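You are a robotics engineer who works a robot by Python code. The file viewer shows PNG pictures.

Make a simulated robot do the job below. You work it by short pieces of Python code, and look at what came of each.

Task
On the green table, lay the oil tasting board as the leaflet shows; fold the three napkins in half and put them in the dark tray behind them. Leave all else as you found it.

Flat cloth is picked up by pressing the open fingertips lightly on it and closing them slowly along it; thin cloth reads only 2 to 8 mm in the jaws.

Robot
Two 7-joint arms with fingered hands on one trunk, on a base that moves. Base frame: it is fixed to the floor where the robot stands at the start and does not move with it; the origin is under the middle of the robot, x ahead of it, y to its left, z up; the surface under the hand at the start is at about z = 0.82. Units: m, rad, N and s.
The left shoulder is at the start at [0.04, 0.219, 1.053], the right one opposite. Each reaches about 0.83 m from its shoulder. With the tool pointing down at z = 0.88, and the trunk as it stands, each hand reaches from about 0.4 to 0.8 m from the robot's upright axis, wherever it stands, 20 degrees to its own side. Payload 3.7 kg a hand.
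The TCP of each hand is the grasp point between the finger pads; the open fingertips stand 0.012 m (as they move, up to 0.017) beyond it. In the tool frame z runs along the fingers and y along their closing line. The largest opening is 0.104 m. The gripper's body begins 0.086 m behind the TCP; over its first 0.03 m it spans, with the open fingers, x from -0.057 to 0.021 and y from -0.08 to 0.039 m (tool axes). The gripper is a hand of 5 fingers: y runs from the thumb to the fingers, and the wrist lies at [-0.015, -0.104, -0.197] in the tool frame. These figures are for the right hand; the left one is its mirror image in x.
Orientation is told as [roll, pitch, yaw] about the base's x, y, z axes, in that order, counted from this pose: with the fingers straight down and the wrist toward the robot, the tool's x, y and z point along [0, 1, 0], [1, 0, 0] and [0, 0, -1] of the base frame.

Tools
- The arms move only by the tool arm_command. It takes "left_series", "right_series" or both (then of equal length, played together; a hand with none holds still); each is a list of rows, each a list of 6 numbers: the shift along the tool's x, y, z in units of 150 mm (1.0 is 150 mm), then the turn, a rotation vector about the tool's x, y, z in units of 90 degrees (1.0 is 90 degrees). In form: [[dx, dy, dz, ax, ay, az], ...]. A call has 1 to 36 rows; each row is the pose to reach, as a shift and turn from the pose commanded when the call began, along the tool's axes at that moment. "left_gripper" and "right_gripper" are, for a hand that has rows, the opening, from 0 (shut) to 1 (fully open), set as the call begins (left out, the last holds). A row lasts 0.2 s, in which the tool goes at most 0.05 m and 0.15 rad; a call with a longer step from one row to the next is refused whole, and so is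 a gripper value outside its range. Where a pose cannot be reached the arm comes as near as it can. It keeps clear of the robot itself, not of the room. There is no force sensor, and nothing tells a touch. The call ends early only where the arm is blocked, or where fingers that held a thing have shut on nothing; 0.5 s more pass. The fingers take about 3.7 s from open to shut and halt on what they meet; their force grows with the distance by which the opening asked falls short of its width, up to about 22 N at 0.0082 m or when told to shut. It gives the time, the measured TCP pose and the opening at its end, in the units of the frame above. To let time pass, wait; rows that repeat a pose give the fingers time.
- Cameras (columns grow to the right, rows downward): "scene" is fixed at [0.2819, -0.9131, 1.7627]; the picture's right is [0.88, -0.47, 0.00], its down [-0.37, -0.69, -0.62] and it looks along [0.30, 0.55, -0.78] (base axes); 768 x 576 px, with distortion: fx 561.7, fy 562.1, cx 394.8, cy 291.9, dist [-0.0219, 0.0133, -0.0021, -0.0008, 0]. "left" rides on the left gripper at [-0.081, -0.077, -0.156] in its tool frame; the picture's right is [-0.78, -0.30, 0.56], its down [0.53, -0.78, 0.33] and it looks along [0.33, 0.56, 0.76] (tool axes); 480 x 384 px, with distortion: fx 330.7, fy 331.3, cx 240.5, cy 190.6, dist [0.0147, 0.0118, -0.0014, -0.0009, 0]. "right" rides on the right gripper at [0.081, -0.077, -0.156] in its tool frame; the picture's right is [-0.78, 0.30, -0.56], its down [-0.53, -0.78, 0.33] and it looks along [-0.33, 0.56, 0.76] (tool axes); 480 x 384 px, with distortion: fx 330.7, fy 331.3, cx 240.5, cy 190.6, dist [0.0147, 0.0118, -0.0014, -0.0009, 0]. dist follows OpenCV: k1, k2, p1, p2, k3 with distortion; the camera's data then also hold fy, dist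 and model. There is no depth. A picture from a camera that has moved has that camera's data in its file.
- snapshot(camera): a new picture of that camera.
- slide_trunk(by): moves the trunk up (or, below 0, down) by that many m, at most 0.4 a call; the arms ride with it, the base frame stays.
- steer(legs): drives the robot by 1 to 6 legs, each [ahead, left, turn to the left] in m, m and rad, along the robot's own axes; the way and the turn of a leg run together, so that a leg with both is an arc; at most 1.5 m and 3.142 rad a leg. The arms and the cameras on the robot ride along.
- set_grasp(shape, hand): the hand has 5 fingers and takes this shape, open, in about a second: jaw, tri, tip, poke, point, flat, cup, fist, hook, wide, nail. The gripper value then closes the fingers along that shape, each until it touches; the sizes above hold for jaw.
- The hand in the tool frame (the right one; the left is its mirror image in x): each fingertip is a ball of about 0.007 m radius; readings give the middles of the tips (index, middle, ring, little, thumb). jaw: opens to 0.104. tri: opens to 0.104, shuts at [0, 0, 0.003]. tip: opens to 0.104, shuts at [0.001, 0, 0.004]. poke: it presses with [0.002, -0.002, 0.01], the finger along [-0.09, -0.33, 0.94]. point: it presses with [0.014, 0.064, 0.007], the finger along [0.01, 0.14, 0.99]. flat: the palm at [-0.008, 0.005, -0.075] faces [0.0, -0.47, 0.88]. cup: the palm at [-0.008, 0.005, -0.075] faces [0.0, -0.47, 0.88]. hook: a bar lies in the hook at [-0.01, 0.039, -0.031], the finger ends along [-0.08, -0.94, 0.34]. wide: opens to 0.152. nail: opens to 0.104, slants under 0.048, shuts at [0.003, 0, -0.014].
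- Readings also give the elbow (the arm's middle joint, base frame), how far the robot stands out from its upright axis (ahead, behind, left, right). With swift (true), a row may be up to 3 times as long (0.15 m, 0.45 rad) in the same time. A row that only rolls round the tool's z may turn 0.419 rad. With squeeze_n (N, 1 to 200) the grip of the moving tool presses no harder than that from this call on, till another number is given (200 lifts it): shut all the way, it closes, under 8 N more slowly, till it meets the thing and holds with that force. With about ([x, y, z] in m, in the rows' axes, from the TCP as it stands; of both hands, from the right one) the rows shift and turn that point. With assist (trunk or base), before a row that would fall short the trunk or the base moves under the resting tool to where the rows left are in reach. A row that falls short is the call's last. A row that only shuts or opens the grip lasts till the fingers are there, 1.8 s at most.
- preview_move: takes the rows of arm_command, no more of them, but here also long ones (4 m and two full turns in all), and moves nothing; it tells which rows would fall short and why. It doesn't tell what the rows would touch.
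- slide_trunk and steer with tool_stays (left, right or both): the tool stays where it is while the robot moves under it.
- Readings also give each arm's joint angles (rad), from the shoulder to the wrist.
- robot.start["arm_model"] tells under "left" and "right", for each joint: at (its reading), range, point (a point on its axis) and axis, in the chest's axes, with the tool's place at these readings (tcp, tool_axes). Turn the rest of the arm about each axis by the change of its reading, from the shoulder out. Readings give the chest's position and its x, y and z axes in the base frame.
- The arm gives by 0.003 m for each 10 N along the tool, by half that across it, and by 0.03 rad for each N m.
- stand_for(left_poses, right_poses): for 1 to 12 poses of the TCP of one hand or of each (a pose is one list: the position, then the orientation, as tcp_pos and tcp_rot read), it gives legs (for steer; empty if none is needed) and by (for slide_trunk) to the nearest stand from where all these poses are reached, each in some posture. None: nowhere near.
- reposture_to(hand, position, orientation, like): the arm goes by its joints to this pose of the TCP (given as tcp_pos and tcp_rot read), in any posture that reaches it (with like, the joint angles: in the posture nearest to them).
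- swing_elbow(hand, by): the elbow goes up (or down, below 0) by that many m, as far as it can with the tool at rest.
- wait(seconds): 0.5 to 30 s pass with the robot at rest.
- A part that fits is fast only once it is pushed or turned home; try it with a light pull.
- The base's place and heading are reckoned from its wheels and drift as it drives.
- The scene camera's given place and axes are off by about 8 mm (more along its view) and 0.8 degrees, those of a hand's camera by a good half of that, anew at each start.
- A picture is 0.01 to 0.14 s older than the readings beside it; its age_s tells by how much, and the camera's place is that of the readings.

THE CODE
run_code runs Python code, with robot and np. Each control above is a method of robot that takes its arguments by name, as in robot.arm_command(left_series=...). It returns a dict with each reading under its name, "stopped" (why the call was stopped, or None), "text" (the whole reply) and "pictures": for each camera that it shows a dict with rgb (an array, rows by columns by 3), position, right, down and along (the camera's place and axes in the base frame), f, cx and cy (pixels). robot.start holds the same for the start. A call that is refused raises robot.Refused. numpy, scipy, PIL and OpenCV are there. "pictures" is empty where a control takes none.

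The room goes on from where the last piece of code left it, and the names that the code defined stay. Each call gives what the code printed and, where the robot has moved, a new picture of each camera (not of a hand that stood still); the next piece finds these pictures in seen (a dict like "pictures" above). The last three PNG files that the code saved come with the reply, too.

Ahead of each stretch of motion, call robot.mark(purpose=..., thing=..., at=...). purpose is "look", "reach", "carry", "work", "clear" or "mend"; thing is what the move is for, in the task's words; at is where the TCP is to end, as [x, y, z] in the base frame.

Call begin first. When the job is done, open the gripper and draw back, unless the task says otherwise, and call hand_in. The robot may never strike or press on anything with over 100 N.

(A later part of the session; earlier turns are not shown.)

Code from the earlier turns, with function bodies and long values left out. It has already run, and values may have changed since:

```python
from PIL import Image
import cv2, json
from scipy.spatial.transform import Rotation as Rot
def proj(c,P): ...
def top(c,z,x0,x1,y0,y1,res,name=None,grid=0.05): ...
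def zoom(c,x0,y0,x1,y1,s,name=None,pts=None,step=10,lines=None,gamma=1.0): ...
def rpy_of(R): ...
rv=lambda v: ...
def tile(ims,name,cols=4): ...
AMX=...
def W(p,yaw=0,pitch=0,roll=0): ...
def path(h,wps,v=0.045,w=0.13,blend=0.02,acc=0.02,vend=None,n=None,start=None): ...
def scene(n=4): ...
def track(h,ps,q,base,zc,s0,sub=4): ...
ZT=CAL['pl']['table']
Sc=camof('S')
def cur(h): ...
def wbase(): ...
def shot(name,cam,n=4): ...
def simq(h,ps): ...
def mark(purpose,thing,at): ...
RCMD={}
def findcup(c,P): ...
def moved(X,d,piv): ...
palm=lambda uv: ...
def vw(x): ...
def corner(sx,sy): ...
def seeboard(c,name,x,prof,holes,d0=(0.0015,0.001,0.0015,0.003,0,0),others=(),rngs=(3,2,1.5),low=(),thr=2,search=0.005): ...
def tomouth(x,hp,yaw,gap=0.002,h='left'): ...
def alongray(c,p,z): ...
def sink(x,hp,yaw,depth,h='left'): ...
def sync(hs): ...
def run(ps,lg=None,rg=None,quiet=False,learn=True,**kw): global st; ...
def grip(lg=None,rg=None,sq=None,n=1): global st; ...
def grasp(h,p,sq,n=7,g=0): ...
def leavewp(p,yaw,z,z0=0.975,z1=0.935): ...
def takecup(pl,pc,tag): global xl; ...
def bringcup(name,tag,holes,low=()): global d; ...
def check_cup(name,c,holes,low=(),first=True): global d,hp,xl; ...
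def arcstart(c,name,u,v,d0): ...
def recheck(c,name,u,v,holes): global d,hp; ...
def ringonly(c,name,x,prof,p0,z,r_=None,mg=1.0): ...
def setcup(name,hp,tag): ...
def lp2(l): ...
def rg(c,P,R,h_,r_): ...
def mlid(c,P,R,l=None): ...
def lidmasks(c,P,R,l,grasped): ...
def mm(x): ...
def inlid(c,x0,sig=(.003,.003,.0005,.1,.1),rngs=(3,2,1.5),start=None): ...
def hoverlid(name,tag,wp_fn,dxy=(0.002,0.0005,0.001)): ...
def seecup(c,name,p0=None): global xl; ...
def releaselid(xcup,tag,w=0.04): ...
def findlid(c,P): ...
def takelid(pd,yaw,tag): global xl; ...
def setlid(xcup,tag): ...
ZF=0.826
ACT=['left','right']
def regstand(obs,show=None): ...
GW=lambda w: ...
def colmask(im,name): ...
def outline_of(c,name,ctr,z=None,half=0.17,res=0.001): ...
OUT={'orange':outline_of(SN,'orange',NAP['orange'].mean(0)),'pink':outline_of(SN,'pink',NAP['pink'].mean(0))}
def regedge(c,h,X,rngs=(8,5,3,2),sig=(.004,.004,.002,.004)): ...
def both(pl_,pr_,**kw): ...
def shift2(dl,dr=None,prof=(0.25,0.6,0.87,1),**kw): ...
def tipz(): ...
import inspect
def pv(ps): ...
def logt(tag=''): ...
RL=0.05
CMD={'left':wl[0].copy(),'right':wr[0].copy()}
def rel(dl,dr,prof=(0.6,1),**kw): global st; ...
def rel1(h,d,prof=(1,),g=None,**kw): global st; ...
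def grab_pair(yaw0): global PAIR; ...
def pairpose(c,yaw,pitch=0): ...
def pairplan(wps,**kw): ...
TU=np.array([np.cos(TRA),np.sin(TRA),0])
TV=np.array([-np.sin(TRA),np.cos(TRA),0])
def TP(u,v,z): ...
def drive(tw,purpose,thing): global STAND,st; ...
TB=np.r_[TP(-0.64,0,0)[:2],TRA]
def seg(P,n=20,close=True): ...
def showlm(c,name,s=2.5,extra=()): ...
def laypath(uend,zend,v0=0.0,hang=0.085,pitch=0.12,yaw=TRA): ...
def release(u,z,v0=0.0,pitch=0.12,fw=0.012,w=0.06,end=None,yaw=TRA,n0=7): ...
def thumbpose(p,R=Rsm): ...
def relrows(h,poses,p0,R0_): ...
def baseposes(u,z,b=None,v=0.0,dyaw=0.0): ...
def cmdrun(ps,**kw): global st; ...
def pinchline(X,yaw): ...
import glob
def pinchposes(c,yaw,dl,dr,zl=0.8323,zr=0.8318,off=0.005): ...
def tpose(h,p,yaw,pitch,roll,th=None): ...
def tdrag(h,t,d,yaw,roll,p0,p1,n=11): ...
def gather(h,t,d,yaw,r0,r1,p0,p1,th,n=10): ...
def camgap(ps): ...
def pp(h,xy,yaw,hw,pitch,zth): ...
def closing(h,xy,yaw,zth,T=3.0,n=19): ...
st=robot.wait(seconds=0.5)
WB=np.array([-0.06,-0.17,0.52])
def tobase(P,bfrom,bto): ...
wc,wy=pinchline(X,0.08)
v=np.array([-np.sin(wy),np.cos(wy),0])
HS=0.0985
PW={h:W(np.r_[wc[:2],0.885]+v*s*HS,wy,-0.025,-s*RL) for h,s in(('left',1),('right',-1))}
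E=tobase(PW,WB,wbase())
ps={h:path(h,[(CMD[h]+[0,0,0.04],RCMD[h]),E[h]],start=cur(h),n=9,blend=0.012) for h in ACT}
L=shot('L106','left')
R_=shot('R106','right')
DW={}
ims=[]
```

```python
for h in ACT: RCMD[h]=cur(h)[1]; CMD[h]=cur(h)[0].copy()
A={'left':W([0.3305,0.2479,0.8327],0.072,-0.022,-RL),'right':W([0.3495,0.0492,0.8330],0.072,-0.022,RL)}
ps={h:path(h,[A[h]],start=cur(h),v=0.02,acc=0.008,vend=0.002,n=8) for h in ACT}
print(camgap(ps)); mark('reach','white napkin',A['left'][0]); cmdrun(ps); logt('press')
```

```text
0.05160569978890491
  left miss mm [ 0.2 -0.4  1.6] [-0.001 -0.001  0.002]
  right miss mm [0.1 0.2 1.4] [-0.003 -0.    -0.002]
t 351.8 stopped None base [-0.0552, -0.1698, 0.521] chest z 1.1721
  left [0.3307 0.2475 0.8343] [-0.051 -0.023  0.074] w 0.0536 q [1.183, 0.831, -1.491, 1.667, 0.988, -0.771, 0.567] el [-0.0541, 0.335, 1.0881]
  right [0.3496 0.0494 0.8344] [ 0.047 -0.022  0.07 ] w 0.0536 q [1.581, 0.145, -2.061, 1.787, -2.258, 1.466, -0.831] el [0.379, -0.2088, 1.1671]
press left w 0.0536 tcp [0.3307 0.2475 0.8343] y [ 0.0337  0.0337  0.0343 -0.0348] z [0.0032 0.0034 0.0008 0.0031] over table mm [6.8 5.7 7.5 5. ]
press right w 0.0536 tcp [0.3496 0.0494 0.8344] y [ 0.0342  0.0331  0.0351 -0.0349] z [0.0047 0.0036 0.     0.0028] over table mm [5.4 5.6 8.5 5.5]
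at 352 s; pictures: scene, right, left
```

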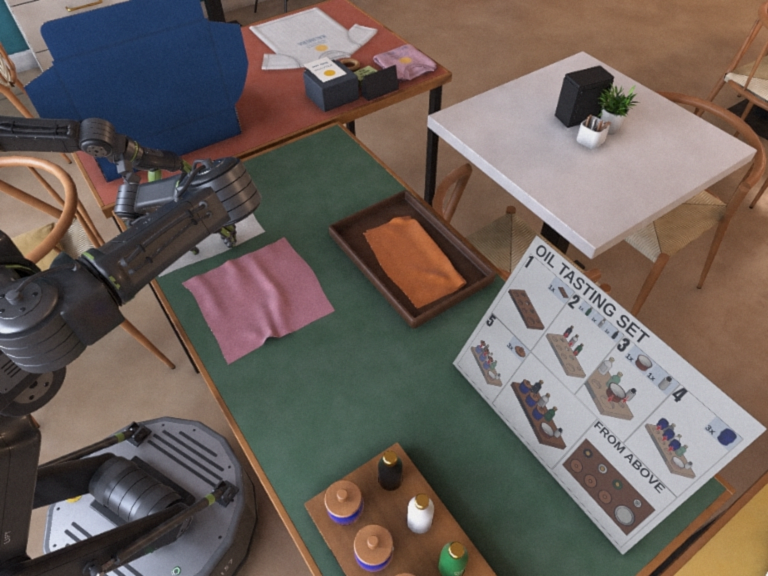

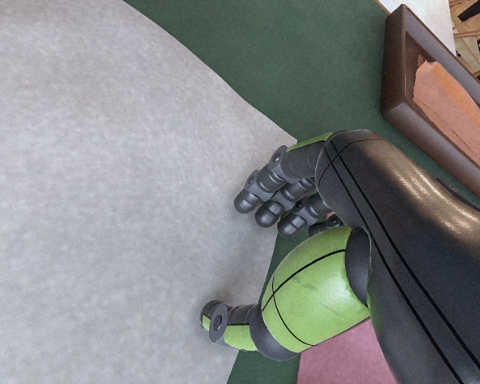

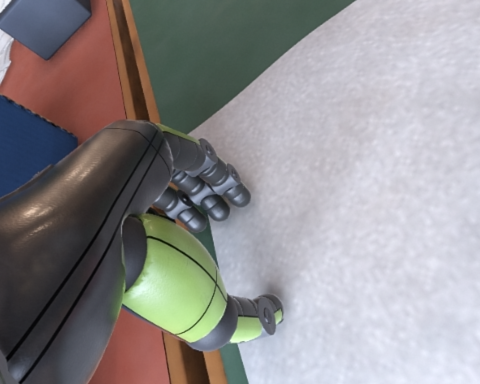

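```python
ps={h:[(A[h][0]+[0,0,-0.0008*min(1,k/9)],A[h][1]) for k in range(1,14)] for h in ACT}
mark('work','white napkin',A['left'][0]); cmdrun(ps,left_gripper=0.0,right_gripper=0.0,squeeze_n=12); logt('shut')
L=shot('L107','left',2);R_=shot('R107','right',2);S=scene()
tile([top(c,ZT+0.001,0.18,0.50,-0.01,0.32,0.0006,None,0.05) for c in (L,R_,S)],'t.png',3)
tile([zoom(L,180,150,400,350,4,step=20,gamma=1.6),zoom(R_,85,150,305,350,4,step=20,gamma=1.6)],'z.png',2)
```

```text
left miss mm [ 0.5 -0.3  2.4] [-0.003 -0.003  0.002]
  right miss mm [-0.3  0.5  2.3] [-0.001 -0.001 -0.001]
t 356.7 stopped None base [-0.0552, -0.1698, 0.521] chest z 1.172
  left [0.331  0.2476 0.8343] [-0.053 -0.025  0.074] w 0.0007 q [1.182, 0.831, -1.489, 1.665, 0.99, -0.766, 0.565] el [-0.0539, 0.335, 1.087]
  right [0.3492 0.0497 0.8345] [ 0.048 -0.023  0.071] w 0.0014 q [1.581, 0.145, -2.061, 1.787, -2.26, 1.466, -0.831] el [0.379, -0.2079, 1.1672]
shut left w 0.0007 tcp [0.331  0.2476 0.8343] y [-0.0011 -0.0017  0.     -0.0152] z [0.0031 0.0026 0.0002 0.0018] over table mm [6.1 5.7 7.2 6.8]
shut right w 0.0014 tcp [0.3492 0.0497 0.8345] y [ 0.      0.0004  0.     -0.0142] z [0.003  0.0039 0.0005 0.0012] over table mm [6.4 4.8 7.3 7.7]
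at 357 s; pictures: scene, right, left, t.png, z.png
```

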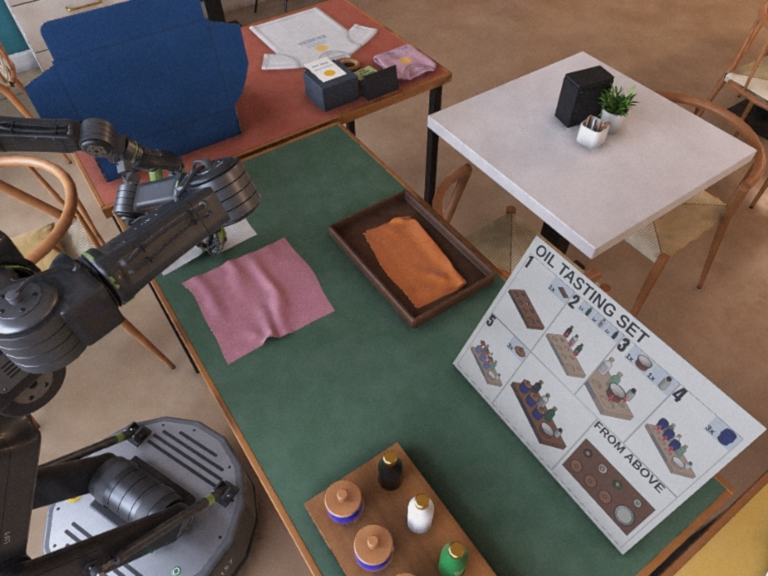

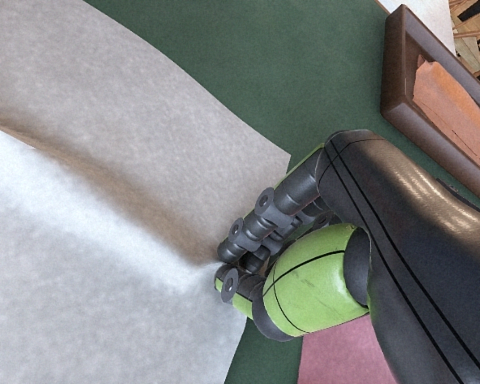

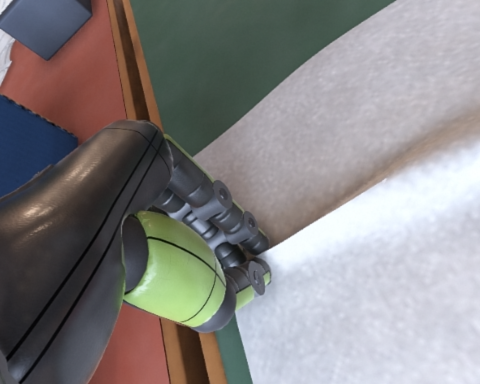

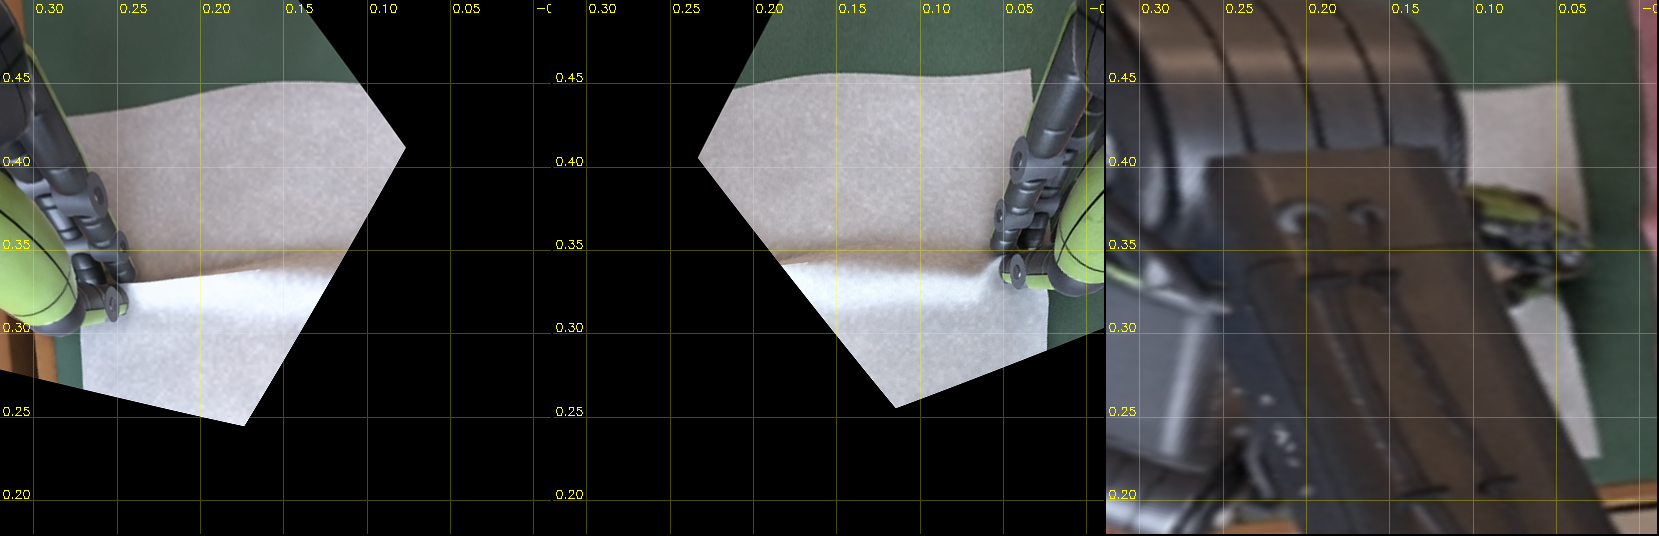

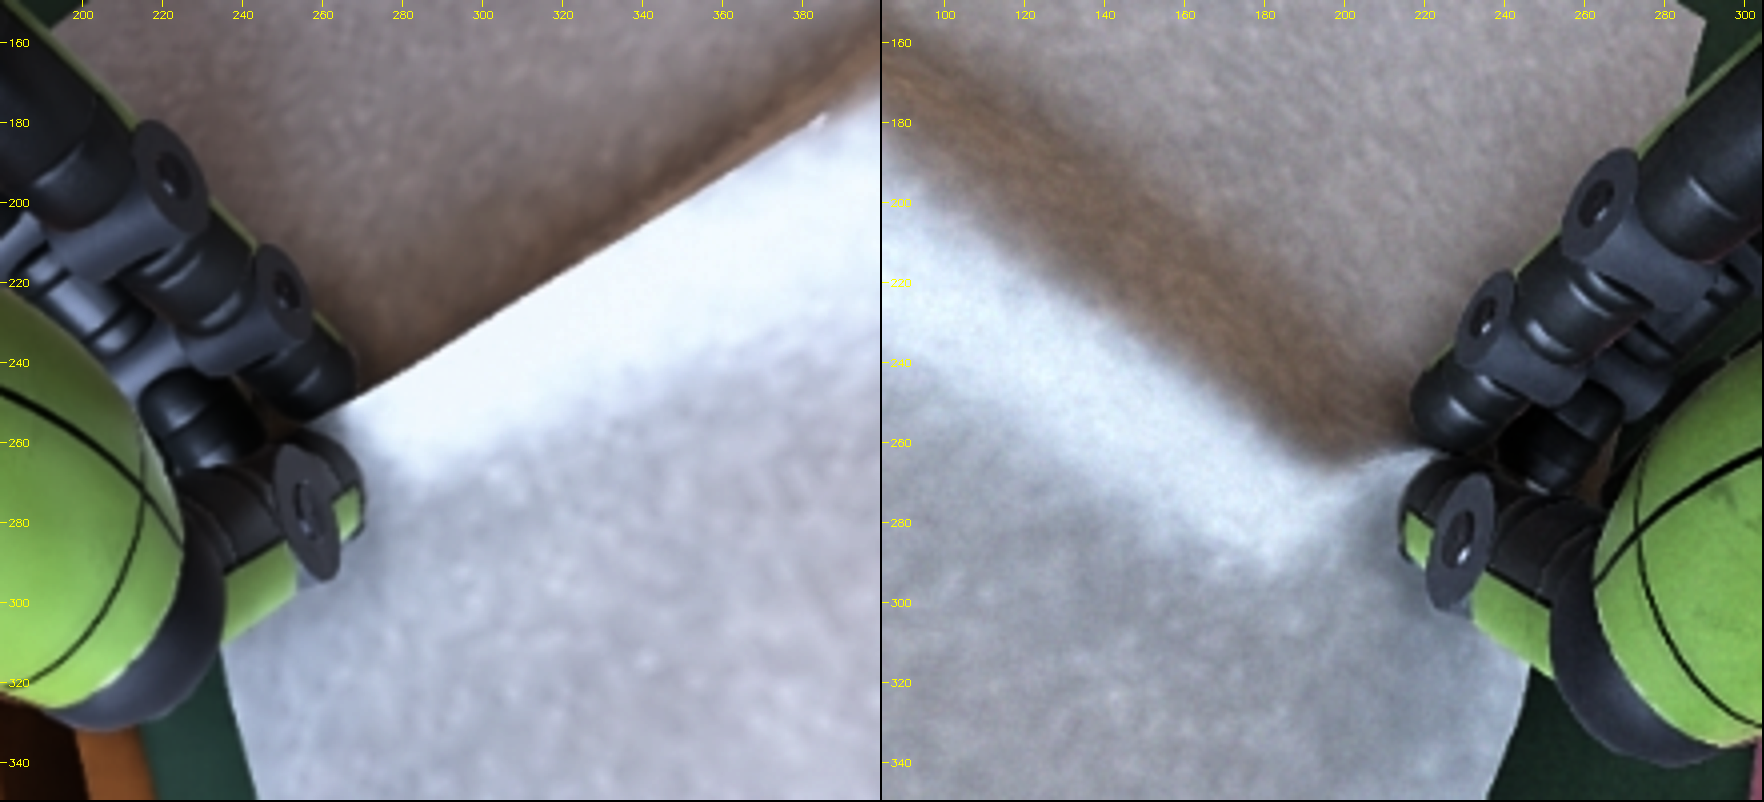

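```python
ps={h:path(h,[(CMD[h]+[0,0,0.04],RCMD[h])],start=(CMD[h],RCMD[h]),n=7) for h in ACT}
mark('work','white napkin',ps['left'][-1][0]); cmdrun(ps); logt('lift')
L=shot('L108','left',2);R_=shot('R108','right',2);S=scene()
tile([top(c,ZT+0.001,0.18,0.50,-0.01,0.32,0.0006,None,0.05) for c in (L,R_,S)],'t.png',3)
```

```text
left miss mm [ 0.1  0.3 -0.1] [-0.002 -0.002  0.001]
  right miss mm [-0.3  0.4  0.1] [-0.003 -0.001 -0.002]
t 358.4 stopped None base [-0.0553, -0.1698, 0.521] chest z 1.1719
  left [0.3306 0.2482 0.8718] [-0.052 -0.024  0.073] w 0.0004 q [1.241, 0.857, -1.457, 1.719, 1.047, -0.845, 0.553] el [-0.0579, 0.3399, 1.1019]
  right [0.3492 0.0496 0.8723] [ 0.047 -0.023  0.07 ] w 0.0 q [1.655, 0.168, -2.009, 1.841, -2.189, 1.506, -0.86] el [0.381, -0.2152, 1.1911]
lift left w 0.0004 tcp [0.3306 0.2482 0.8718] y [-0.0011 -0.0017  0.     -0.0152] z [0.0031 0.0026 0.0002 0.0018] over table mm [43.7 43.3 44.9 44.4]
lift right w 0.0 tcp [0.3492 0.0496 0.8723] y [ 0.0006 -0.0015  0.     -0.014 ] z [0.0033 0.003  0.0005 0.0016] over table mm [43.9 43.4 45.1 45.1]
at 358 s; pictures: scene, right, left, t.png
```

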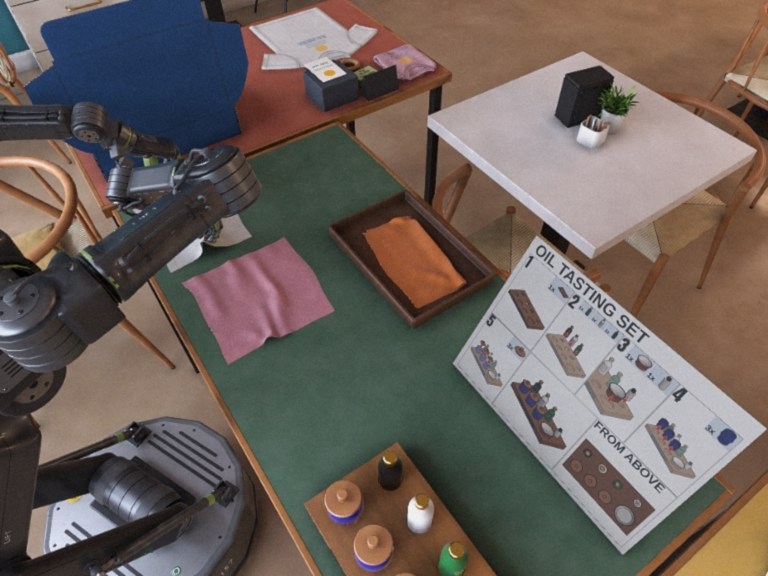

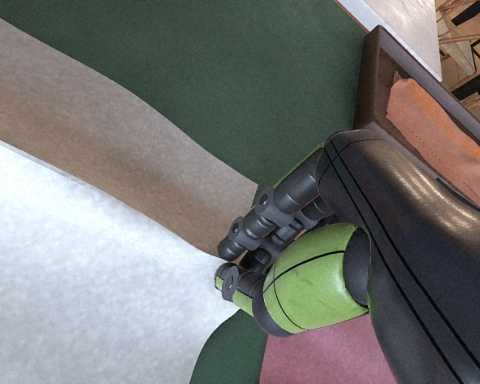

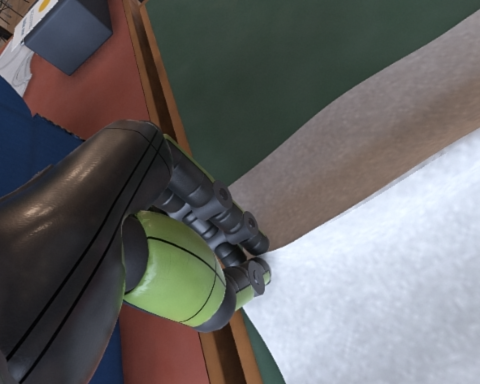

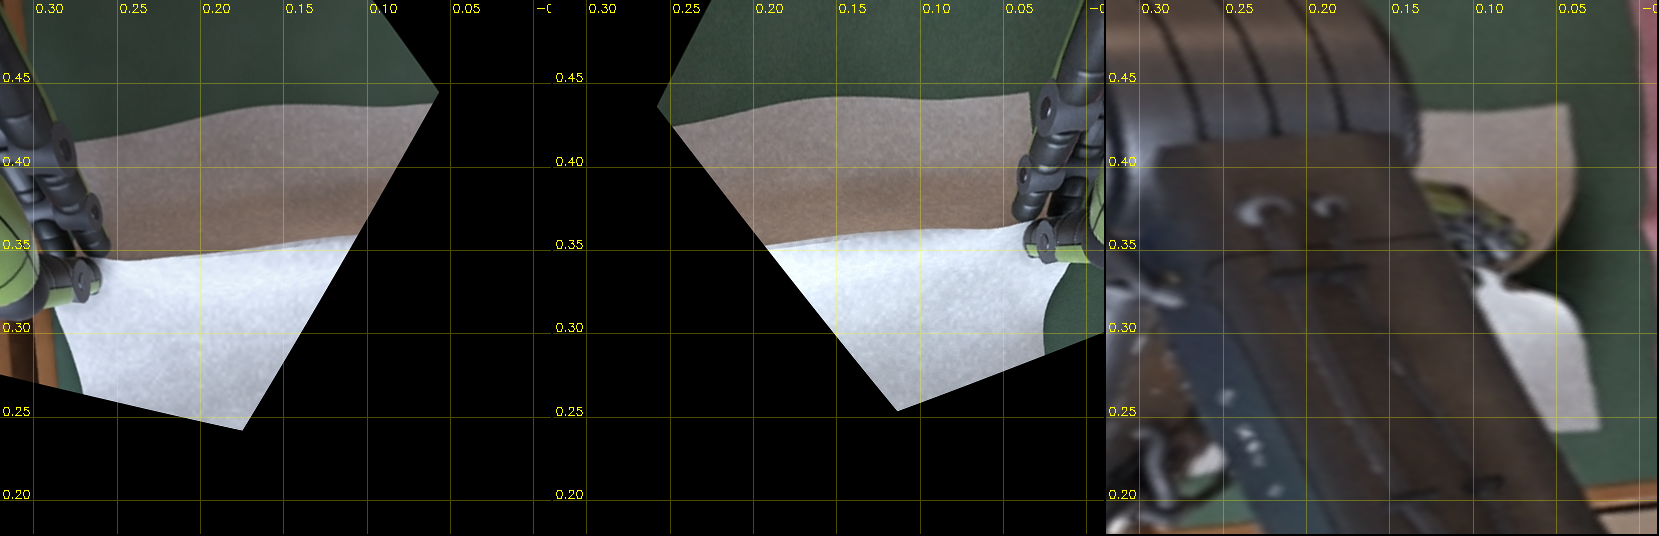

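```python
c0=grab_pair(0.072); b=wbase(); ce=np.r_[b[:2],0]+rv([0,0,b[2]])@np.array([0.47,0.02,0.995]); print(c0,ce)
ps=pairplan([([c0[0],c0[1],0.965],0.072),(ce,b[2])],v=0.025,w=0.085,acc=0.008,blend=0.015)
print(camgap(ps),len(ps['left'])); simq('left',ps['left']); simq('right',ps['right'])
for h in ACT: CMD[h]=cur(h)[0].copy()
mark('work','white napkin',ps['left'][-1][0]); cmdrun(ps); logt('up')
L=shot('L109','left',2);R_=shot('R109','right',2);S=scene()
```

```text
[0.3399 0.1489 0.8721] [0.3382 0.0832 0.995 ]
0.0485474758168246 12
sim left n 12 err 0.0002 min elbow z 1.10 lim 0.37 end [ 1.47  0.77 -1.4   2.15  0.92 -1.51  1.36] [-0.03  0.34  1.15]
sim right n 12 err 0.0001 min elbow z 1.19 lim 0.43 end [ 1.91  0.6  -1.9   2.09 -2.08  1.24 -1.5 ] [ 0.39 -0.35  1.26]
  left miss mm [ 0.2 -0.6  0.6] [ 0.001 -0.002 -0.   ]
  right miss mm [ 0.4 -0.7  0.1] [ 0.005  0.002 -0.   ]
t 361.9 stopped None base [-0.0552, -0.1698, 0.521] chest z 1.1767
  left [0.2867 0.1679 0.9954] [-0.05  -0.024  0.522] w 0.0004 q [1.466, 0.777, -1.403, 2.155, 0.913, -1.503, 1.372] el [-0.0249, 0.3381, 1.156]
  right [ 0.3902 -0.0028  0.9953] [ 0.055 -0.023  0.522] w 0.0 q [1.904, 0.6, -1.901, 2.094, -2.096, 1.243, -1.487] el [0.397, -0.3539, 1.2599]
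up left w 0.0004 tcp [0.2867 0.1679 0.9954] y [-0.0011 -0.0017  0.     -0.0152] z [0.0031 0.0026 0.0002 0.0018] over table mm [167.2 166.8 168.4 167.9]
up right w 0.0 tcp [ 0.3902 -0.0028  0.9953] y [ 0.0006 -0.0011  0.     -0.014 ] z [0.0033 0.0031 0.0005 0.0016] over table mm [167.  166.2 167.9 168.1]
at 362 s; pictures: scene, right, left
```

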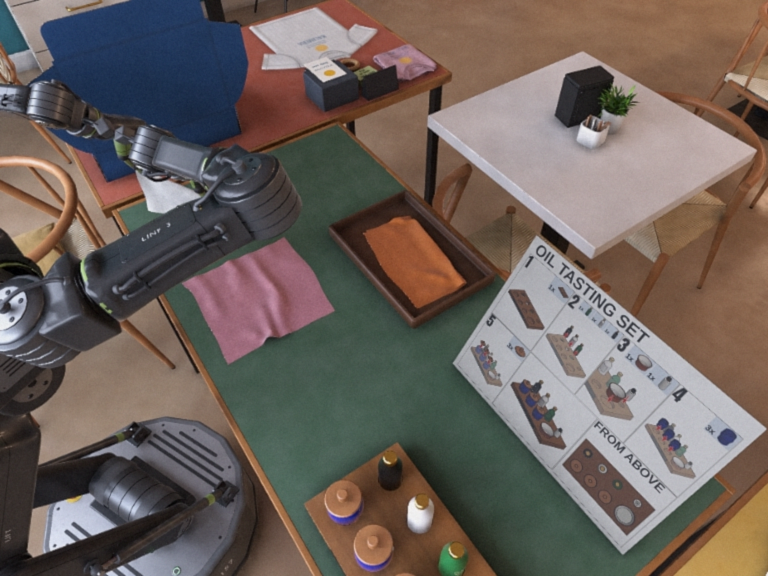

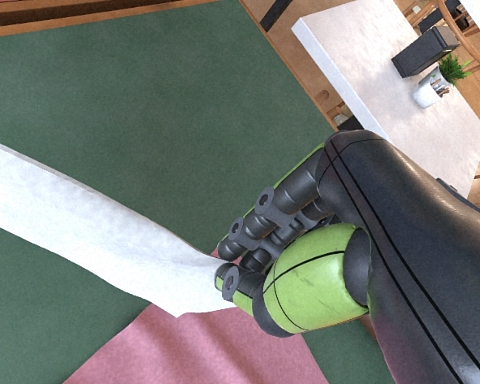

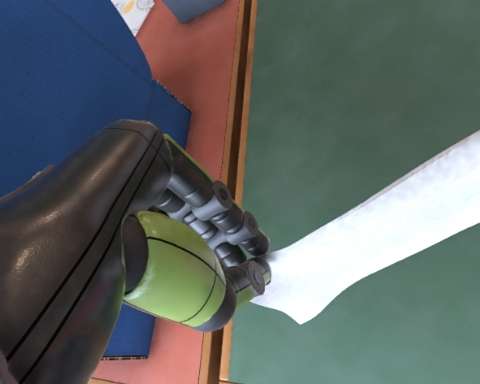

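```python
bW=wbase().copy()
drive(TB,'carry','white napkin')
L=shot('L110','left');R_=shot('R110','right');S=scene()
showlm(L,'l.png',2); showlm(R_,'r.png',2);
```

```text
leg [ 0.115 -0.13  -0.416]
t 364.6 stopped None base [0.094, -0.2567, 0.134] chest z 1.1768
  left [ 0.5362 -0.0729  0.9946] [-0.051 -0.024  0.136] w 0.0004 q [1.464, 0.775, -1.403, 2.157, 0.911, -1.504, 1.374] el [0.313, 0.2031, 1.155]
  right [ 0.5674 -0.2695  0.9952] [ 0.048 -0.023  0.136] w 0.0 q [1.904, 0.597, -1.902, 2.094, -2.096, 1.248, -1.487] el [0.443, -0.595, 1.2599]
world base [ 0.0902 -0.2557  0.1356]
at 367 s; pictures: scene, right, left, l.png, r.png
```

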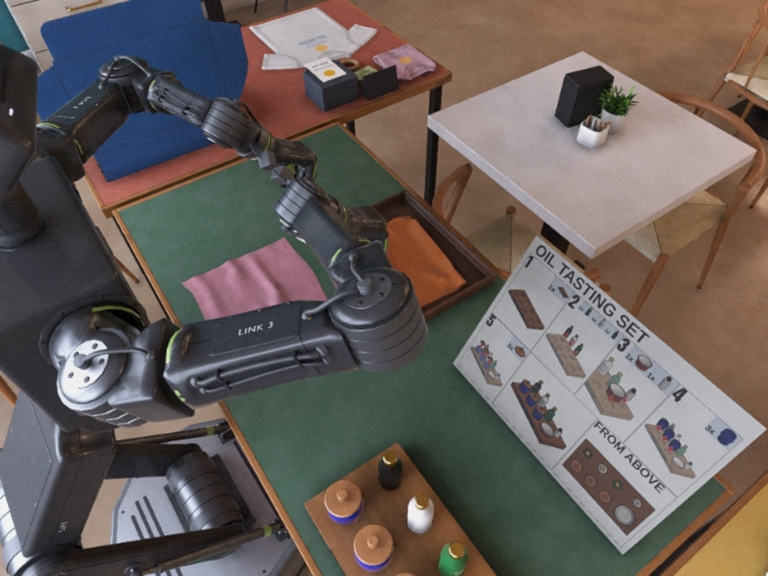

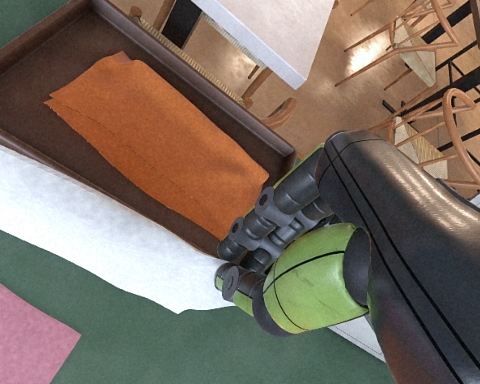

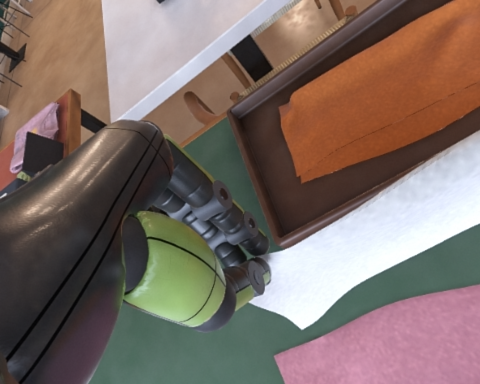

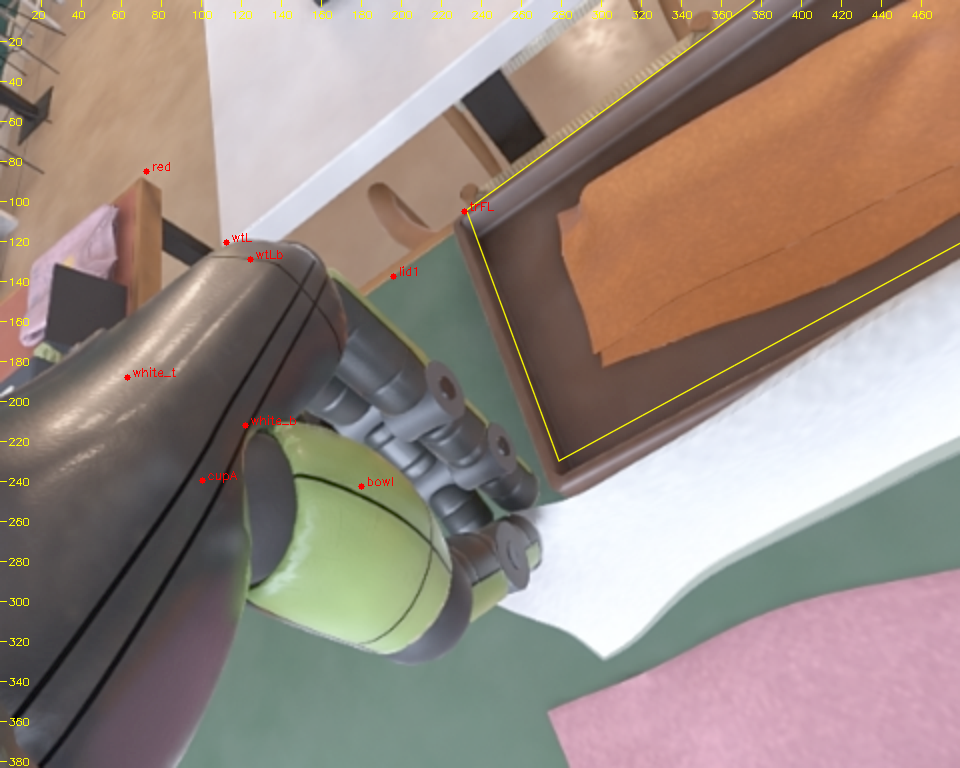

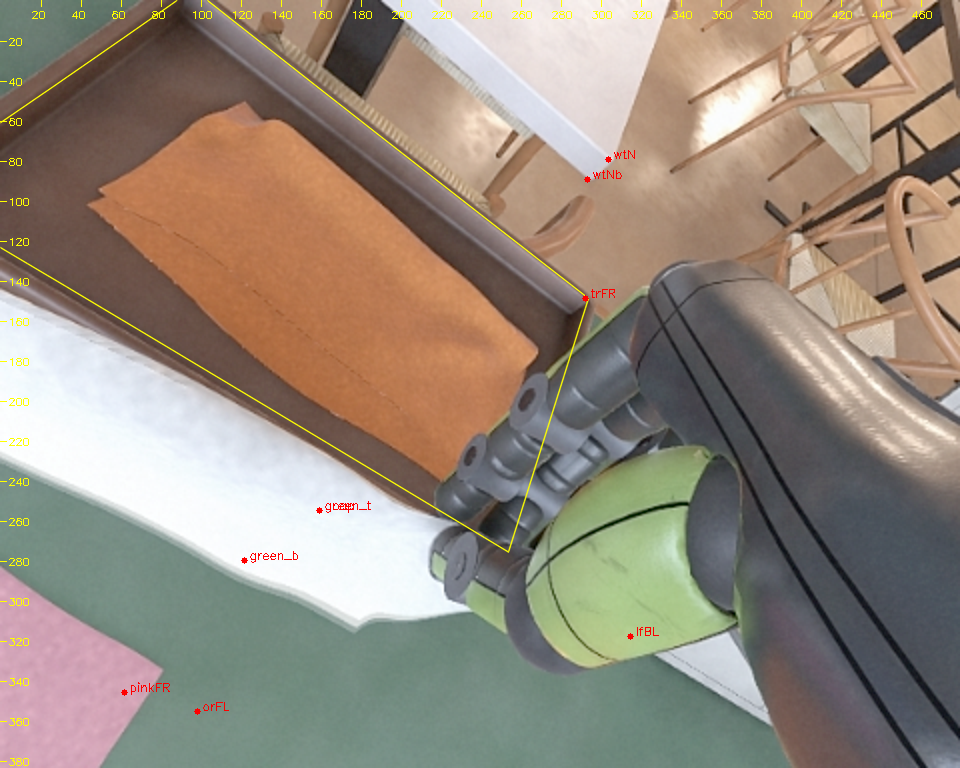

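```python
regstand([('L110','red',70,88,1.5),('L110','trFL',229.5,108,2),('R110','wtN',305,79,1.2),('R110','wtNb',293.5,89,1.2),('R110','trFR',295,150,2)])
for h in ACT: RCMD[h]=cur(h)[1]; CMD[h]=cur(h)[0].copy()
yaw0=0.522+(wbase()[2]-bW[2]); dl=cur('left')[0]-cur('right')[0]; print('pair line yaw',np.arctan2(-dl[0],dl[1]),yaw0)
c0=grab_pair(yaw0); print((c0-TP(0,0,0))@TU,(c0-TP(0,0,0))@TV)
def laypath2(uend,zend,v0,yaw):
    return [(TP(-0.135,v0,0.960),yaw,0.0),(TP(-0.06,v0,0.950),yaw,0.0),(TP(uend-0.05,v0,zend+0.04),yaw,0.02),(TP(uend,v0,zend),yaw,0.04)]
ps=pairplan(laypath2(0.052,0.858,-0.007,0.07),v=0.024,acc=0.006,blend=0.012); print(camgap(ps),len(ps['left']))
mark('carry','white napkin',ps['left'][-1][0]); cmdrun(ps); logt('laid')
L=shot('L111','left');R_=shot('R111','right');S=scene()
tile([(255*(top(c,ZF+0.01,0.58,0.88,-0.38,0.0,0.0006,None,0.05)/255.)**1.0).astype(np.uint8) for c in (L,R_,S)],'t.png',3)
```

```text
stand [-0.0019  0.0067 -0.0058] base [ 0.0921 -0.25    0.1282] [('L110', array([ 0.0002, -0.0009, -0.0004])), ('R110', array([-0.0002,  0.001 , -0.0006]))]
[('red', array([ 0.9, -0.2])), ('trFL', array([ 1.6, -0.8])), ('wtN', array([-0.9, -0.3])), ('wtNb', array([0.1, 0.2])), ('trFR', array([-1.6, -0.4]))]
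pair line yaw 0.1505756642573409 0.1275783790435936
-0.16839719800135639 0.037200962186208275
0.05322337728631759 16
  left miss mm [ 0.7 -0.5 -0.4] [ 0.001 -0.005 -0.003]
  right miss mm [ 0.5  0.1 -0.1] [ 0.001 -0.005  0.003]
t 370.4 stopped None base [0.094, -0.2566, 0.134] chest z 1.1771
  left [ 0.7699 -0.0906  0.8576] [-0.05   0.011  0.068] w 0.0004 q [1.302, 0.194, -1.436, 0.84, 0.941, -0.915, 0.749] el [0.4001, 0.047, 1.0969]
  right [ 0.7882 -0.2886  0.8579] [0.049 0.013 0.074] w 0.0 q [1.515, 0.312, -1.93, 0.986, -1.941, 0.768, -2.11] el [0.478, -0.5069, 1.1531]
laid left w 0.0004 tcp [ 0.7699 -0.0906  0.8576] y [-0.0011 -0.0017  0.     -0.0152] z [0.0031 0.0026 0.0002 0.0018] over table mm [29.4 29.1 30.6 30.6]
laid right w 0.0 tcp [ 0.7882 -0.2886  0.8579] y [ 0.0006 -0.0011  0.     -0.014 ] z [0.0033 0.0031 0.0005 0.0016] over table mm [29.6 29.  30.7 31.2]
at 370 s; pictures: scene, right, left, t.png
```

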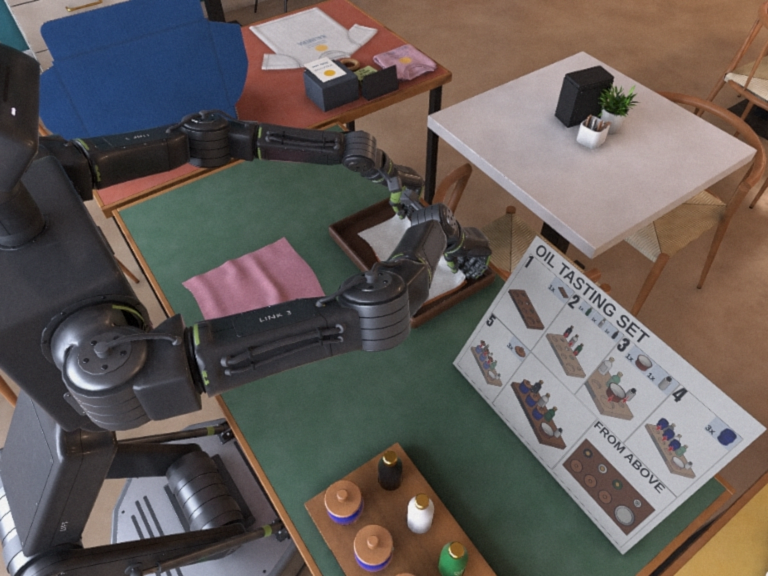

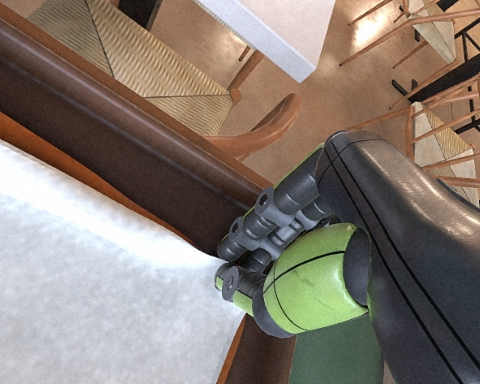

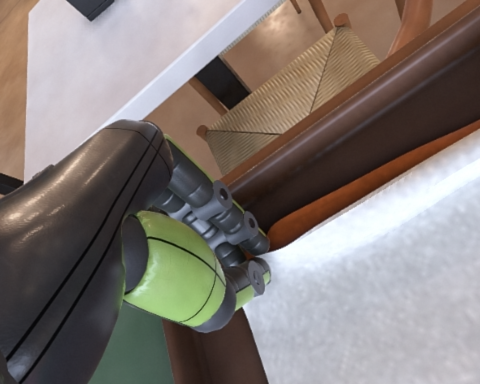

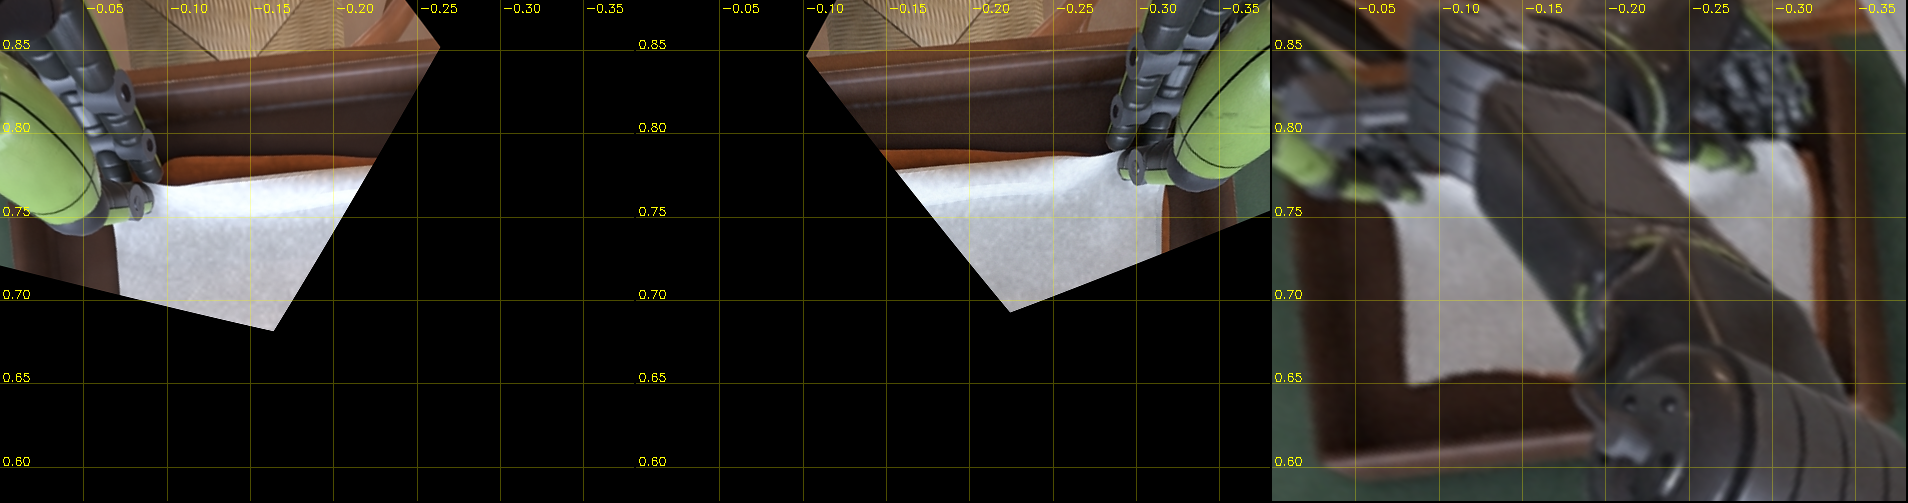

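```python
for h in ACT: print(h,AMX[h]['lo'].round(2),AMX[h]['hi'].round(2))
Sp=S
fs_=sorted(glob.glob('pics/*_scene.png'),key=lambda f:int(f.split('/')[1].split('_')[0])); best=[]
for f in fs_[-30:]:
    d=dict(Sc); d['rgb']=np.array(Image.open(f).convert('RGB')); im=top(d,ZT+0.001,0.22,0.55,-0.29,0.04,0.002,None,0); best.append((int(colmask(im,'pink').sum()),f))
best.sort(reverse=True); print(best[:5])
d=dict(Sc); d['rgb']=np.mean([np.array(Image.open(f).convert('RGB')).astype(float) for _,f in best[:4]],0).round().astype(np.uint8)
OUT['pink']=outline_of(d,'pink',(0.39,-0.128)); 
im=top(d,ZT+0.001,0.22,0.56,-0.30,0.04,0.0005,None,0.05)
for p in OUT['pink'][::6]: cv2.circle(im,(int((0.04-p[1])/0.0005),int((0.56-p[0])/0.0005)),1,(0,0,255),-1)
tile([im,top(S,ZT+0.001,0.22,0.56,-0.30,0.04,0.0005,None,0.05)],'t.png',2)
pc,py=pinchline(OUT['pink'],0.075-np.pi/2); print(pc,py+np.pi/2)
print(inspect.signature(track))
```

```text
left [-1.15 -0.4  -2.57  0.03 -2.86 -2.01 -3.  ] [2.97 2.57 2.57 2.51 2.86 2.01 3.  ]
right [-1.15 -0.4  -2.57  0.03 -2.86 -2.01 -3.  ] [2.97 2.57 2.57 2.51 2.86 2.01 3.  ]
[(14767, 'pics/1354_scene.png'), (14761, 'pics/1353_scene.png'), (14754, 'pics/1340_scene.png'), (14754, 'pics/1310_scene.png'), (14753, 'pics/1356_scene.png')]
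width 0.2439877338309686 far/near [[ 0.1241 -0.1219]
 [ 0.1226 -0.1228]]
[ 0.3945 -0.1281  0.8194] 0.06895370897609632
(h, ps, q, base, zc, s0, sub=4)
at 370 s; pictures: t.png
```

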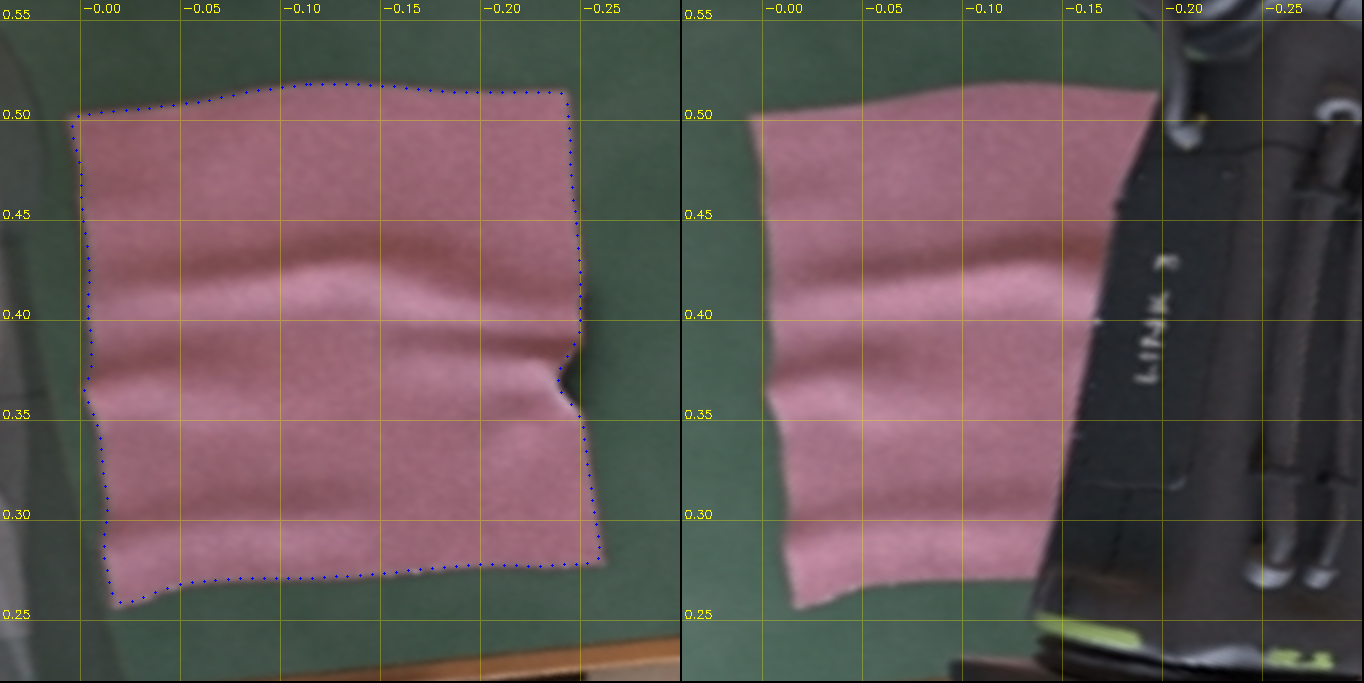

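```python
PY=0.069-np.pi/2; uP=np.array([np.cos(PY),np.sin(PY),0]); vP=np.array([-np.sin(PY),np.cos(PY),0]); HSP=0.098
PPK={h:W(np.r_[pc[:2],0.885]+vP*s*HSP,PY,-0.022,-s*0.06) for h,s in(('left',1),('right',-1))}
print({h:p[0].round(3) for h,p in PPK.items()})
def relpair(P,bfrom): return tobase(P,bfrom,wbase())
def retract(E,n=18):
    cE=(E['left'][0]+E['right'][0])/2; c0=(CMD['left']+CMD['right'])/2
    yE=rpy_of(E['left'][1])[2]; y0=rpy_of(RCMD['left'])[2]; ps={h:[] for h in ACT}
    cs=path('left',[(c0+[0.003,0,0.055],np.eye(3)),(np.r_[(c0*0.4+cE*0.6)[:2],0.925],rv([0,0,(yE-y0)*0.6])),(cE,rv([0,0,yE-y0]))],start=(c0,np.eye(3)),n=n,v=0.04,w=0.11,acc=0.012,blend=0.015)
    for k,(c,Rc) in enumerate(cs):
        s=(k+1)/n
        for h in ACT:
            Rend=rv([0,0,yE-y0]); o0=CMD[h]-c0; o1=Rend.T@(E[h][0]-cE); dR=Rot.from_matrix(Rend.T@E[h][1]@RCMD[h].T).as_rotvec()
            ps[h].append((c+Rc@(o0*(1-s)+o1*s),Rc@rv(dR*s)@RCMD[h]))
    return ps
for bb in ([0.0,0.0,-0.6],[-0.04,0.0,-0.6],[-0.04,0.03,-0.75],[-0.02,0.04,-0.9],[-0.06,0.0,-0.45],[-0.06,0.04,-0.9],[0.02,0.05,-1.0]):
    bb=np.array(bb); E=relpair(PPK,bb); ps=retract(E); out=[]
    for h in ACT:
        T=track(h,ps[h],np.array(st[h+'_joint angles']),wbase(),st['chest position'][2],cur(h)); Q=np.array([t[0] for t in T]); b=wbase()
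        el=rv([0,0,bb[2]-b[2]])@(T[-1][2]-[b[0],b[1],0])+[bb[0],bb[1],0]
        out.append((h,round(max(t[1] for t in T),4),round(min((Q-AMX[h]['lo']).min(),(AMX[h]['hi']-Q).min()),2),Q[-1].round(2).tolist(),el.round(2).tolist()))
    r=robot.preview_move(**{h+'_series':relrows(h,p,CMD[h],RCMD[h]) for h,p in ps.items()})
    print(bb,[l for l in r['text'].split('\n') if 'fingertips' not in l]); [print('   ',o) for o in out]
```

```text
{'left': array([ 0.492, -0.121,  0.885]), 'right': array([ 0.297, -0.135,  0.885])}
[ 0.   0.  -0.6] ['every row is in reach']
    ('left', np.float64(0.0001), np.float64(0.59), [1.17, 1.01, -1.38, 1.83, 1.47, -0.83, -0.13], [0.44, 0.28, 1.11])
    ('right', np.float64(0.0002), np.float64(0.04), [1.51, -0.21, -1.86, 1.82, -1.88, 1.97, -0.18], [0.21, -0.3, 1.15])
[-0.04  0.   -0.6 ] ['every row is in reach']
    ('left', np.float64(0.0001), np.float64(0.59), [1.16, 0.97, -1.32, 1.67, 1.58, -0.87, -0.3], [0.41, 0.27, 1.1])
    ('right', np.float64(0.0002), np.float64(0.09), [1.53, -0.25, -1.86, 1.66, -1.9, 1.92, -0.31], [0.17, -0.29, 1.16])
[-0.04  0.03 -0.75] ['every row is in reach']
    ('left', np.float64(0.0001), np.float64(0.59), [1.15, 1.13, -1.35, 1.75, 1.55, -0.8, -0.2], [0.43, 0.27, 1.12])
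    ('right', np.float64(0.0002), np.float64(0.1), [1.54, -0.3, -1.87, 1.61, -1.95, 1.86, -0.45], [0.13, -0.28, 1.16])
[-0.02  0.04 -0.9 ] ['every row is in reach']
    ('left', np.float64(0.0001), np.float64(0.59), [1.14, 1.36, -1.41, 1.93, 1.49, -0.69, -0.05], [0.47, 0.27, 1.14])
    ('right', np.float64(0.0002), np.float64(0.03), [1.51, -0.37, -1.85, 1.61, -2.02, 1.86, -0.53], [0.12, -0.27, 1.16])
[-0.06  0.   -0.45] ['every row is in reach']
    ('left', np.float64(0.0001), np.float64(0.59), [1.18, 0.7, -1.28, 1.42, 1.61, -0.97, -0.46], [0.37, 0.25, 1.09])
    ('right', np.float64(0.0002), np.float64(0.09), [1.54, -0.12, -1.86, 1.69, -1.86, 1.92, -0.26], [0.19, -0.3, 1.16])
[-0.06  0.04 -0.9 ] ['every row is in reach']
    ('left', np.float64(0.0002), np.float64(0.59), [1.12, 1.33, -1.36, 1.77, 1.63, -0.73, -0.25], [0.43, 0.27, 1.14])
    ('right', np.float64(0.0083), np.float64(0.03), [1.3, -0.37, -1.7, 1.46, -2.31, 1.97, -0.76], [0.07, -0.26, 1.1])
[ 0.02  0.05 -1.  ] ['every row is in reach']
    ('left', np.float64(0.0001), np.float64(0.4), [1.13, 1.5, -1.47, 2.12, 1.29, -0.63, 0.21], [0.51, 0.27, 1.16])
    ('right', np.float64(0.0002), np.float64(0.03), [1.53, -0.37, -1.87, 1.74, -2.02, 1.85, -0.49], [0.12, -0.27, 1.16])
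at 370 s; pictures: scene
```

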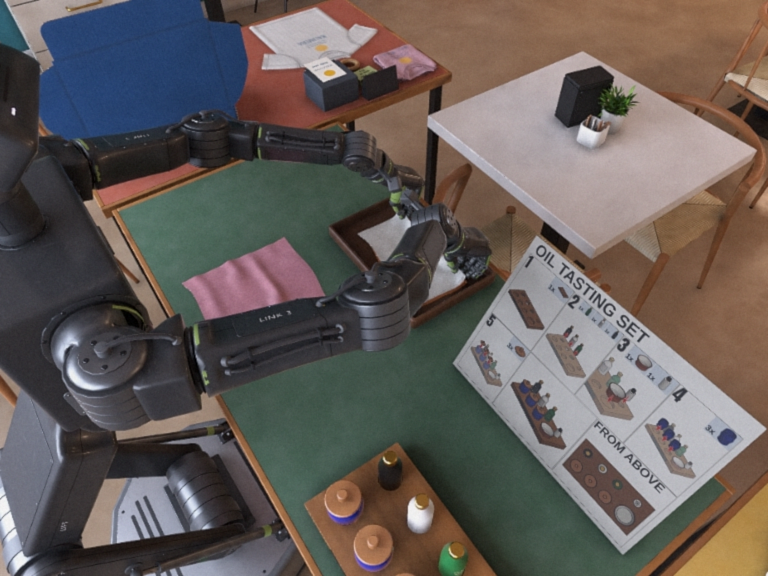

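```python
import inspect
print(PPK, PY)
print(st['text'])
s=scene(); zoom(s,150,100,600,420,2.2,'a.png',step=50)
cL=shot('L112','left'); cR=shot('R112','right'); tile([cL['rgb'],cR['rgb']],'b.png',2)
```

```text
(h, wps, v=0.045, w=0.13, blend=0.02, acc=0.02, vend=None, n=None, start=None)
{'left': (array([ 0.4922, -0.1213,  0.885 ]), array([[ 0.9959,  0.0689, -0.0583],
       [ 0.0675, -0.9974, -0.026 ],
       [-0.0599,  0.022 , -0.998 ]])), 'right': (array([ 0.2967, -0.1348,  0.885 ]), array([[ 0.9957,  0.0689,  0.0613],
       [ 0.0701, -0.9974, -0.0178],
       [ 0.0599,  0.022 , -0.998 ]]))} -1.5017963267948966
time_s: 370.4
left_tcp_pos: [0.771, -0.0931, 0.8575]
left_tcp_rot: [-0.051, 0.01, 0.075]
left_gripper_width: 0.0004
left_shape: jaw
left_fingertips: [[-0.0064, -0.0011, 0.0031], [0.0106, -0.0017, 0.0026], [0.0273, 0.0, 0.0002], [0.0421, 0.0025, -0.0121], [-0.0014, -0.0152, 0.0018]]
left_joint angles: [1.302, 0.194, -1.436, 0.84, 0.941, -0.915, 0.749]
left_elbow: [0.4001, 0.047, 1.0969]
right_tcp_pos: [0.7905, -0.2913, 0.8577]
right_tcp_rot: [0.049, 0.014, 0.08]
right_gripper_width: 0.0
right_shape: jaw
right_fingertips: [[0.0056, 0.0006, 0.0033], [-0.0109, -0.0011, 0.0031], [-0.028, 0.0, 0.0005], [-0.043, 0.001, -0.0127], [0.0007, -0.014, 0.0016]]
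right_joint angles: [1.515, 0.312, -1.93, 0.986, -1.941, 0.768, -2.11]
right_elbow: [0.478, -0.5069, 1.1531]
left joints allow a turn about the tool's z of: [0.698, -0.698]
right joints allow a turn about the tool's z of: [0.873, -0.349]
trunk travel left (down, up): [-0.414, 0.057]
robot x, y, heading: [0.094, -0.2566, 0.134]
stands out: [0.74, 0.33, 0.33, 0.37]
chest position: [0.0984, -0.2576, 1.1771]
chest axes: [[0.9908, 0.1356, -0.0038], [-0.1356, 0.9908, 0.0002], [0.0038, 0.0003, 1.0]]
at 370 s; pictures: a.png, b.png
```

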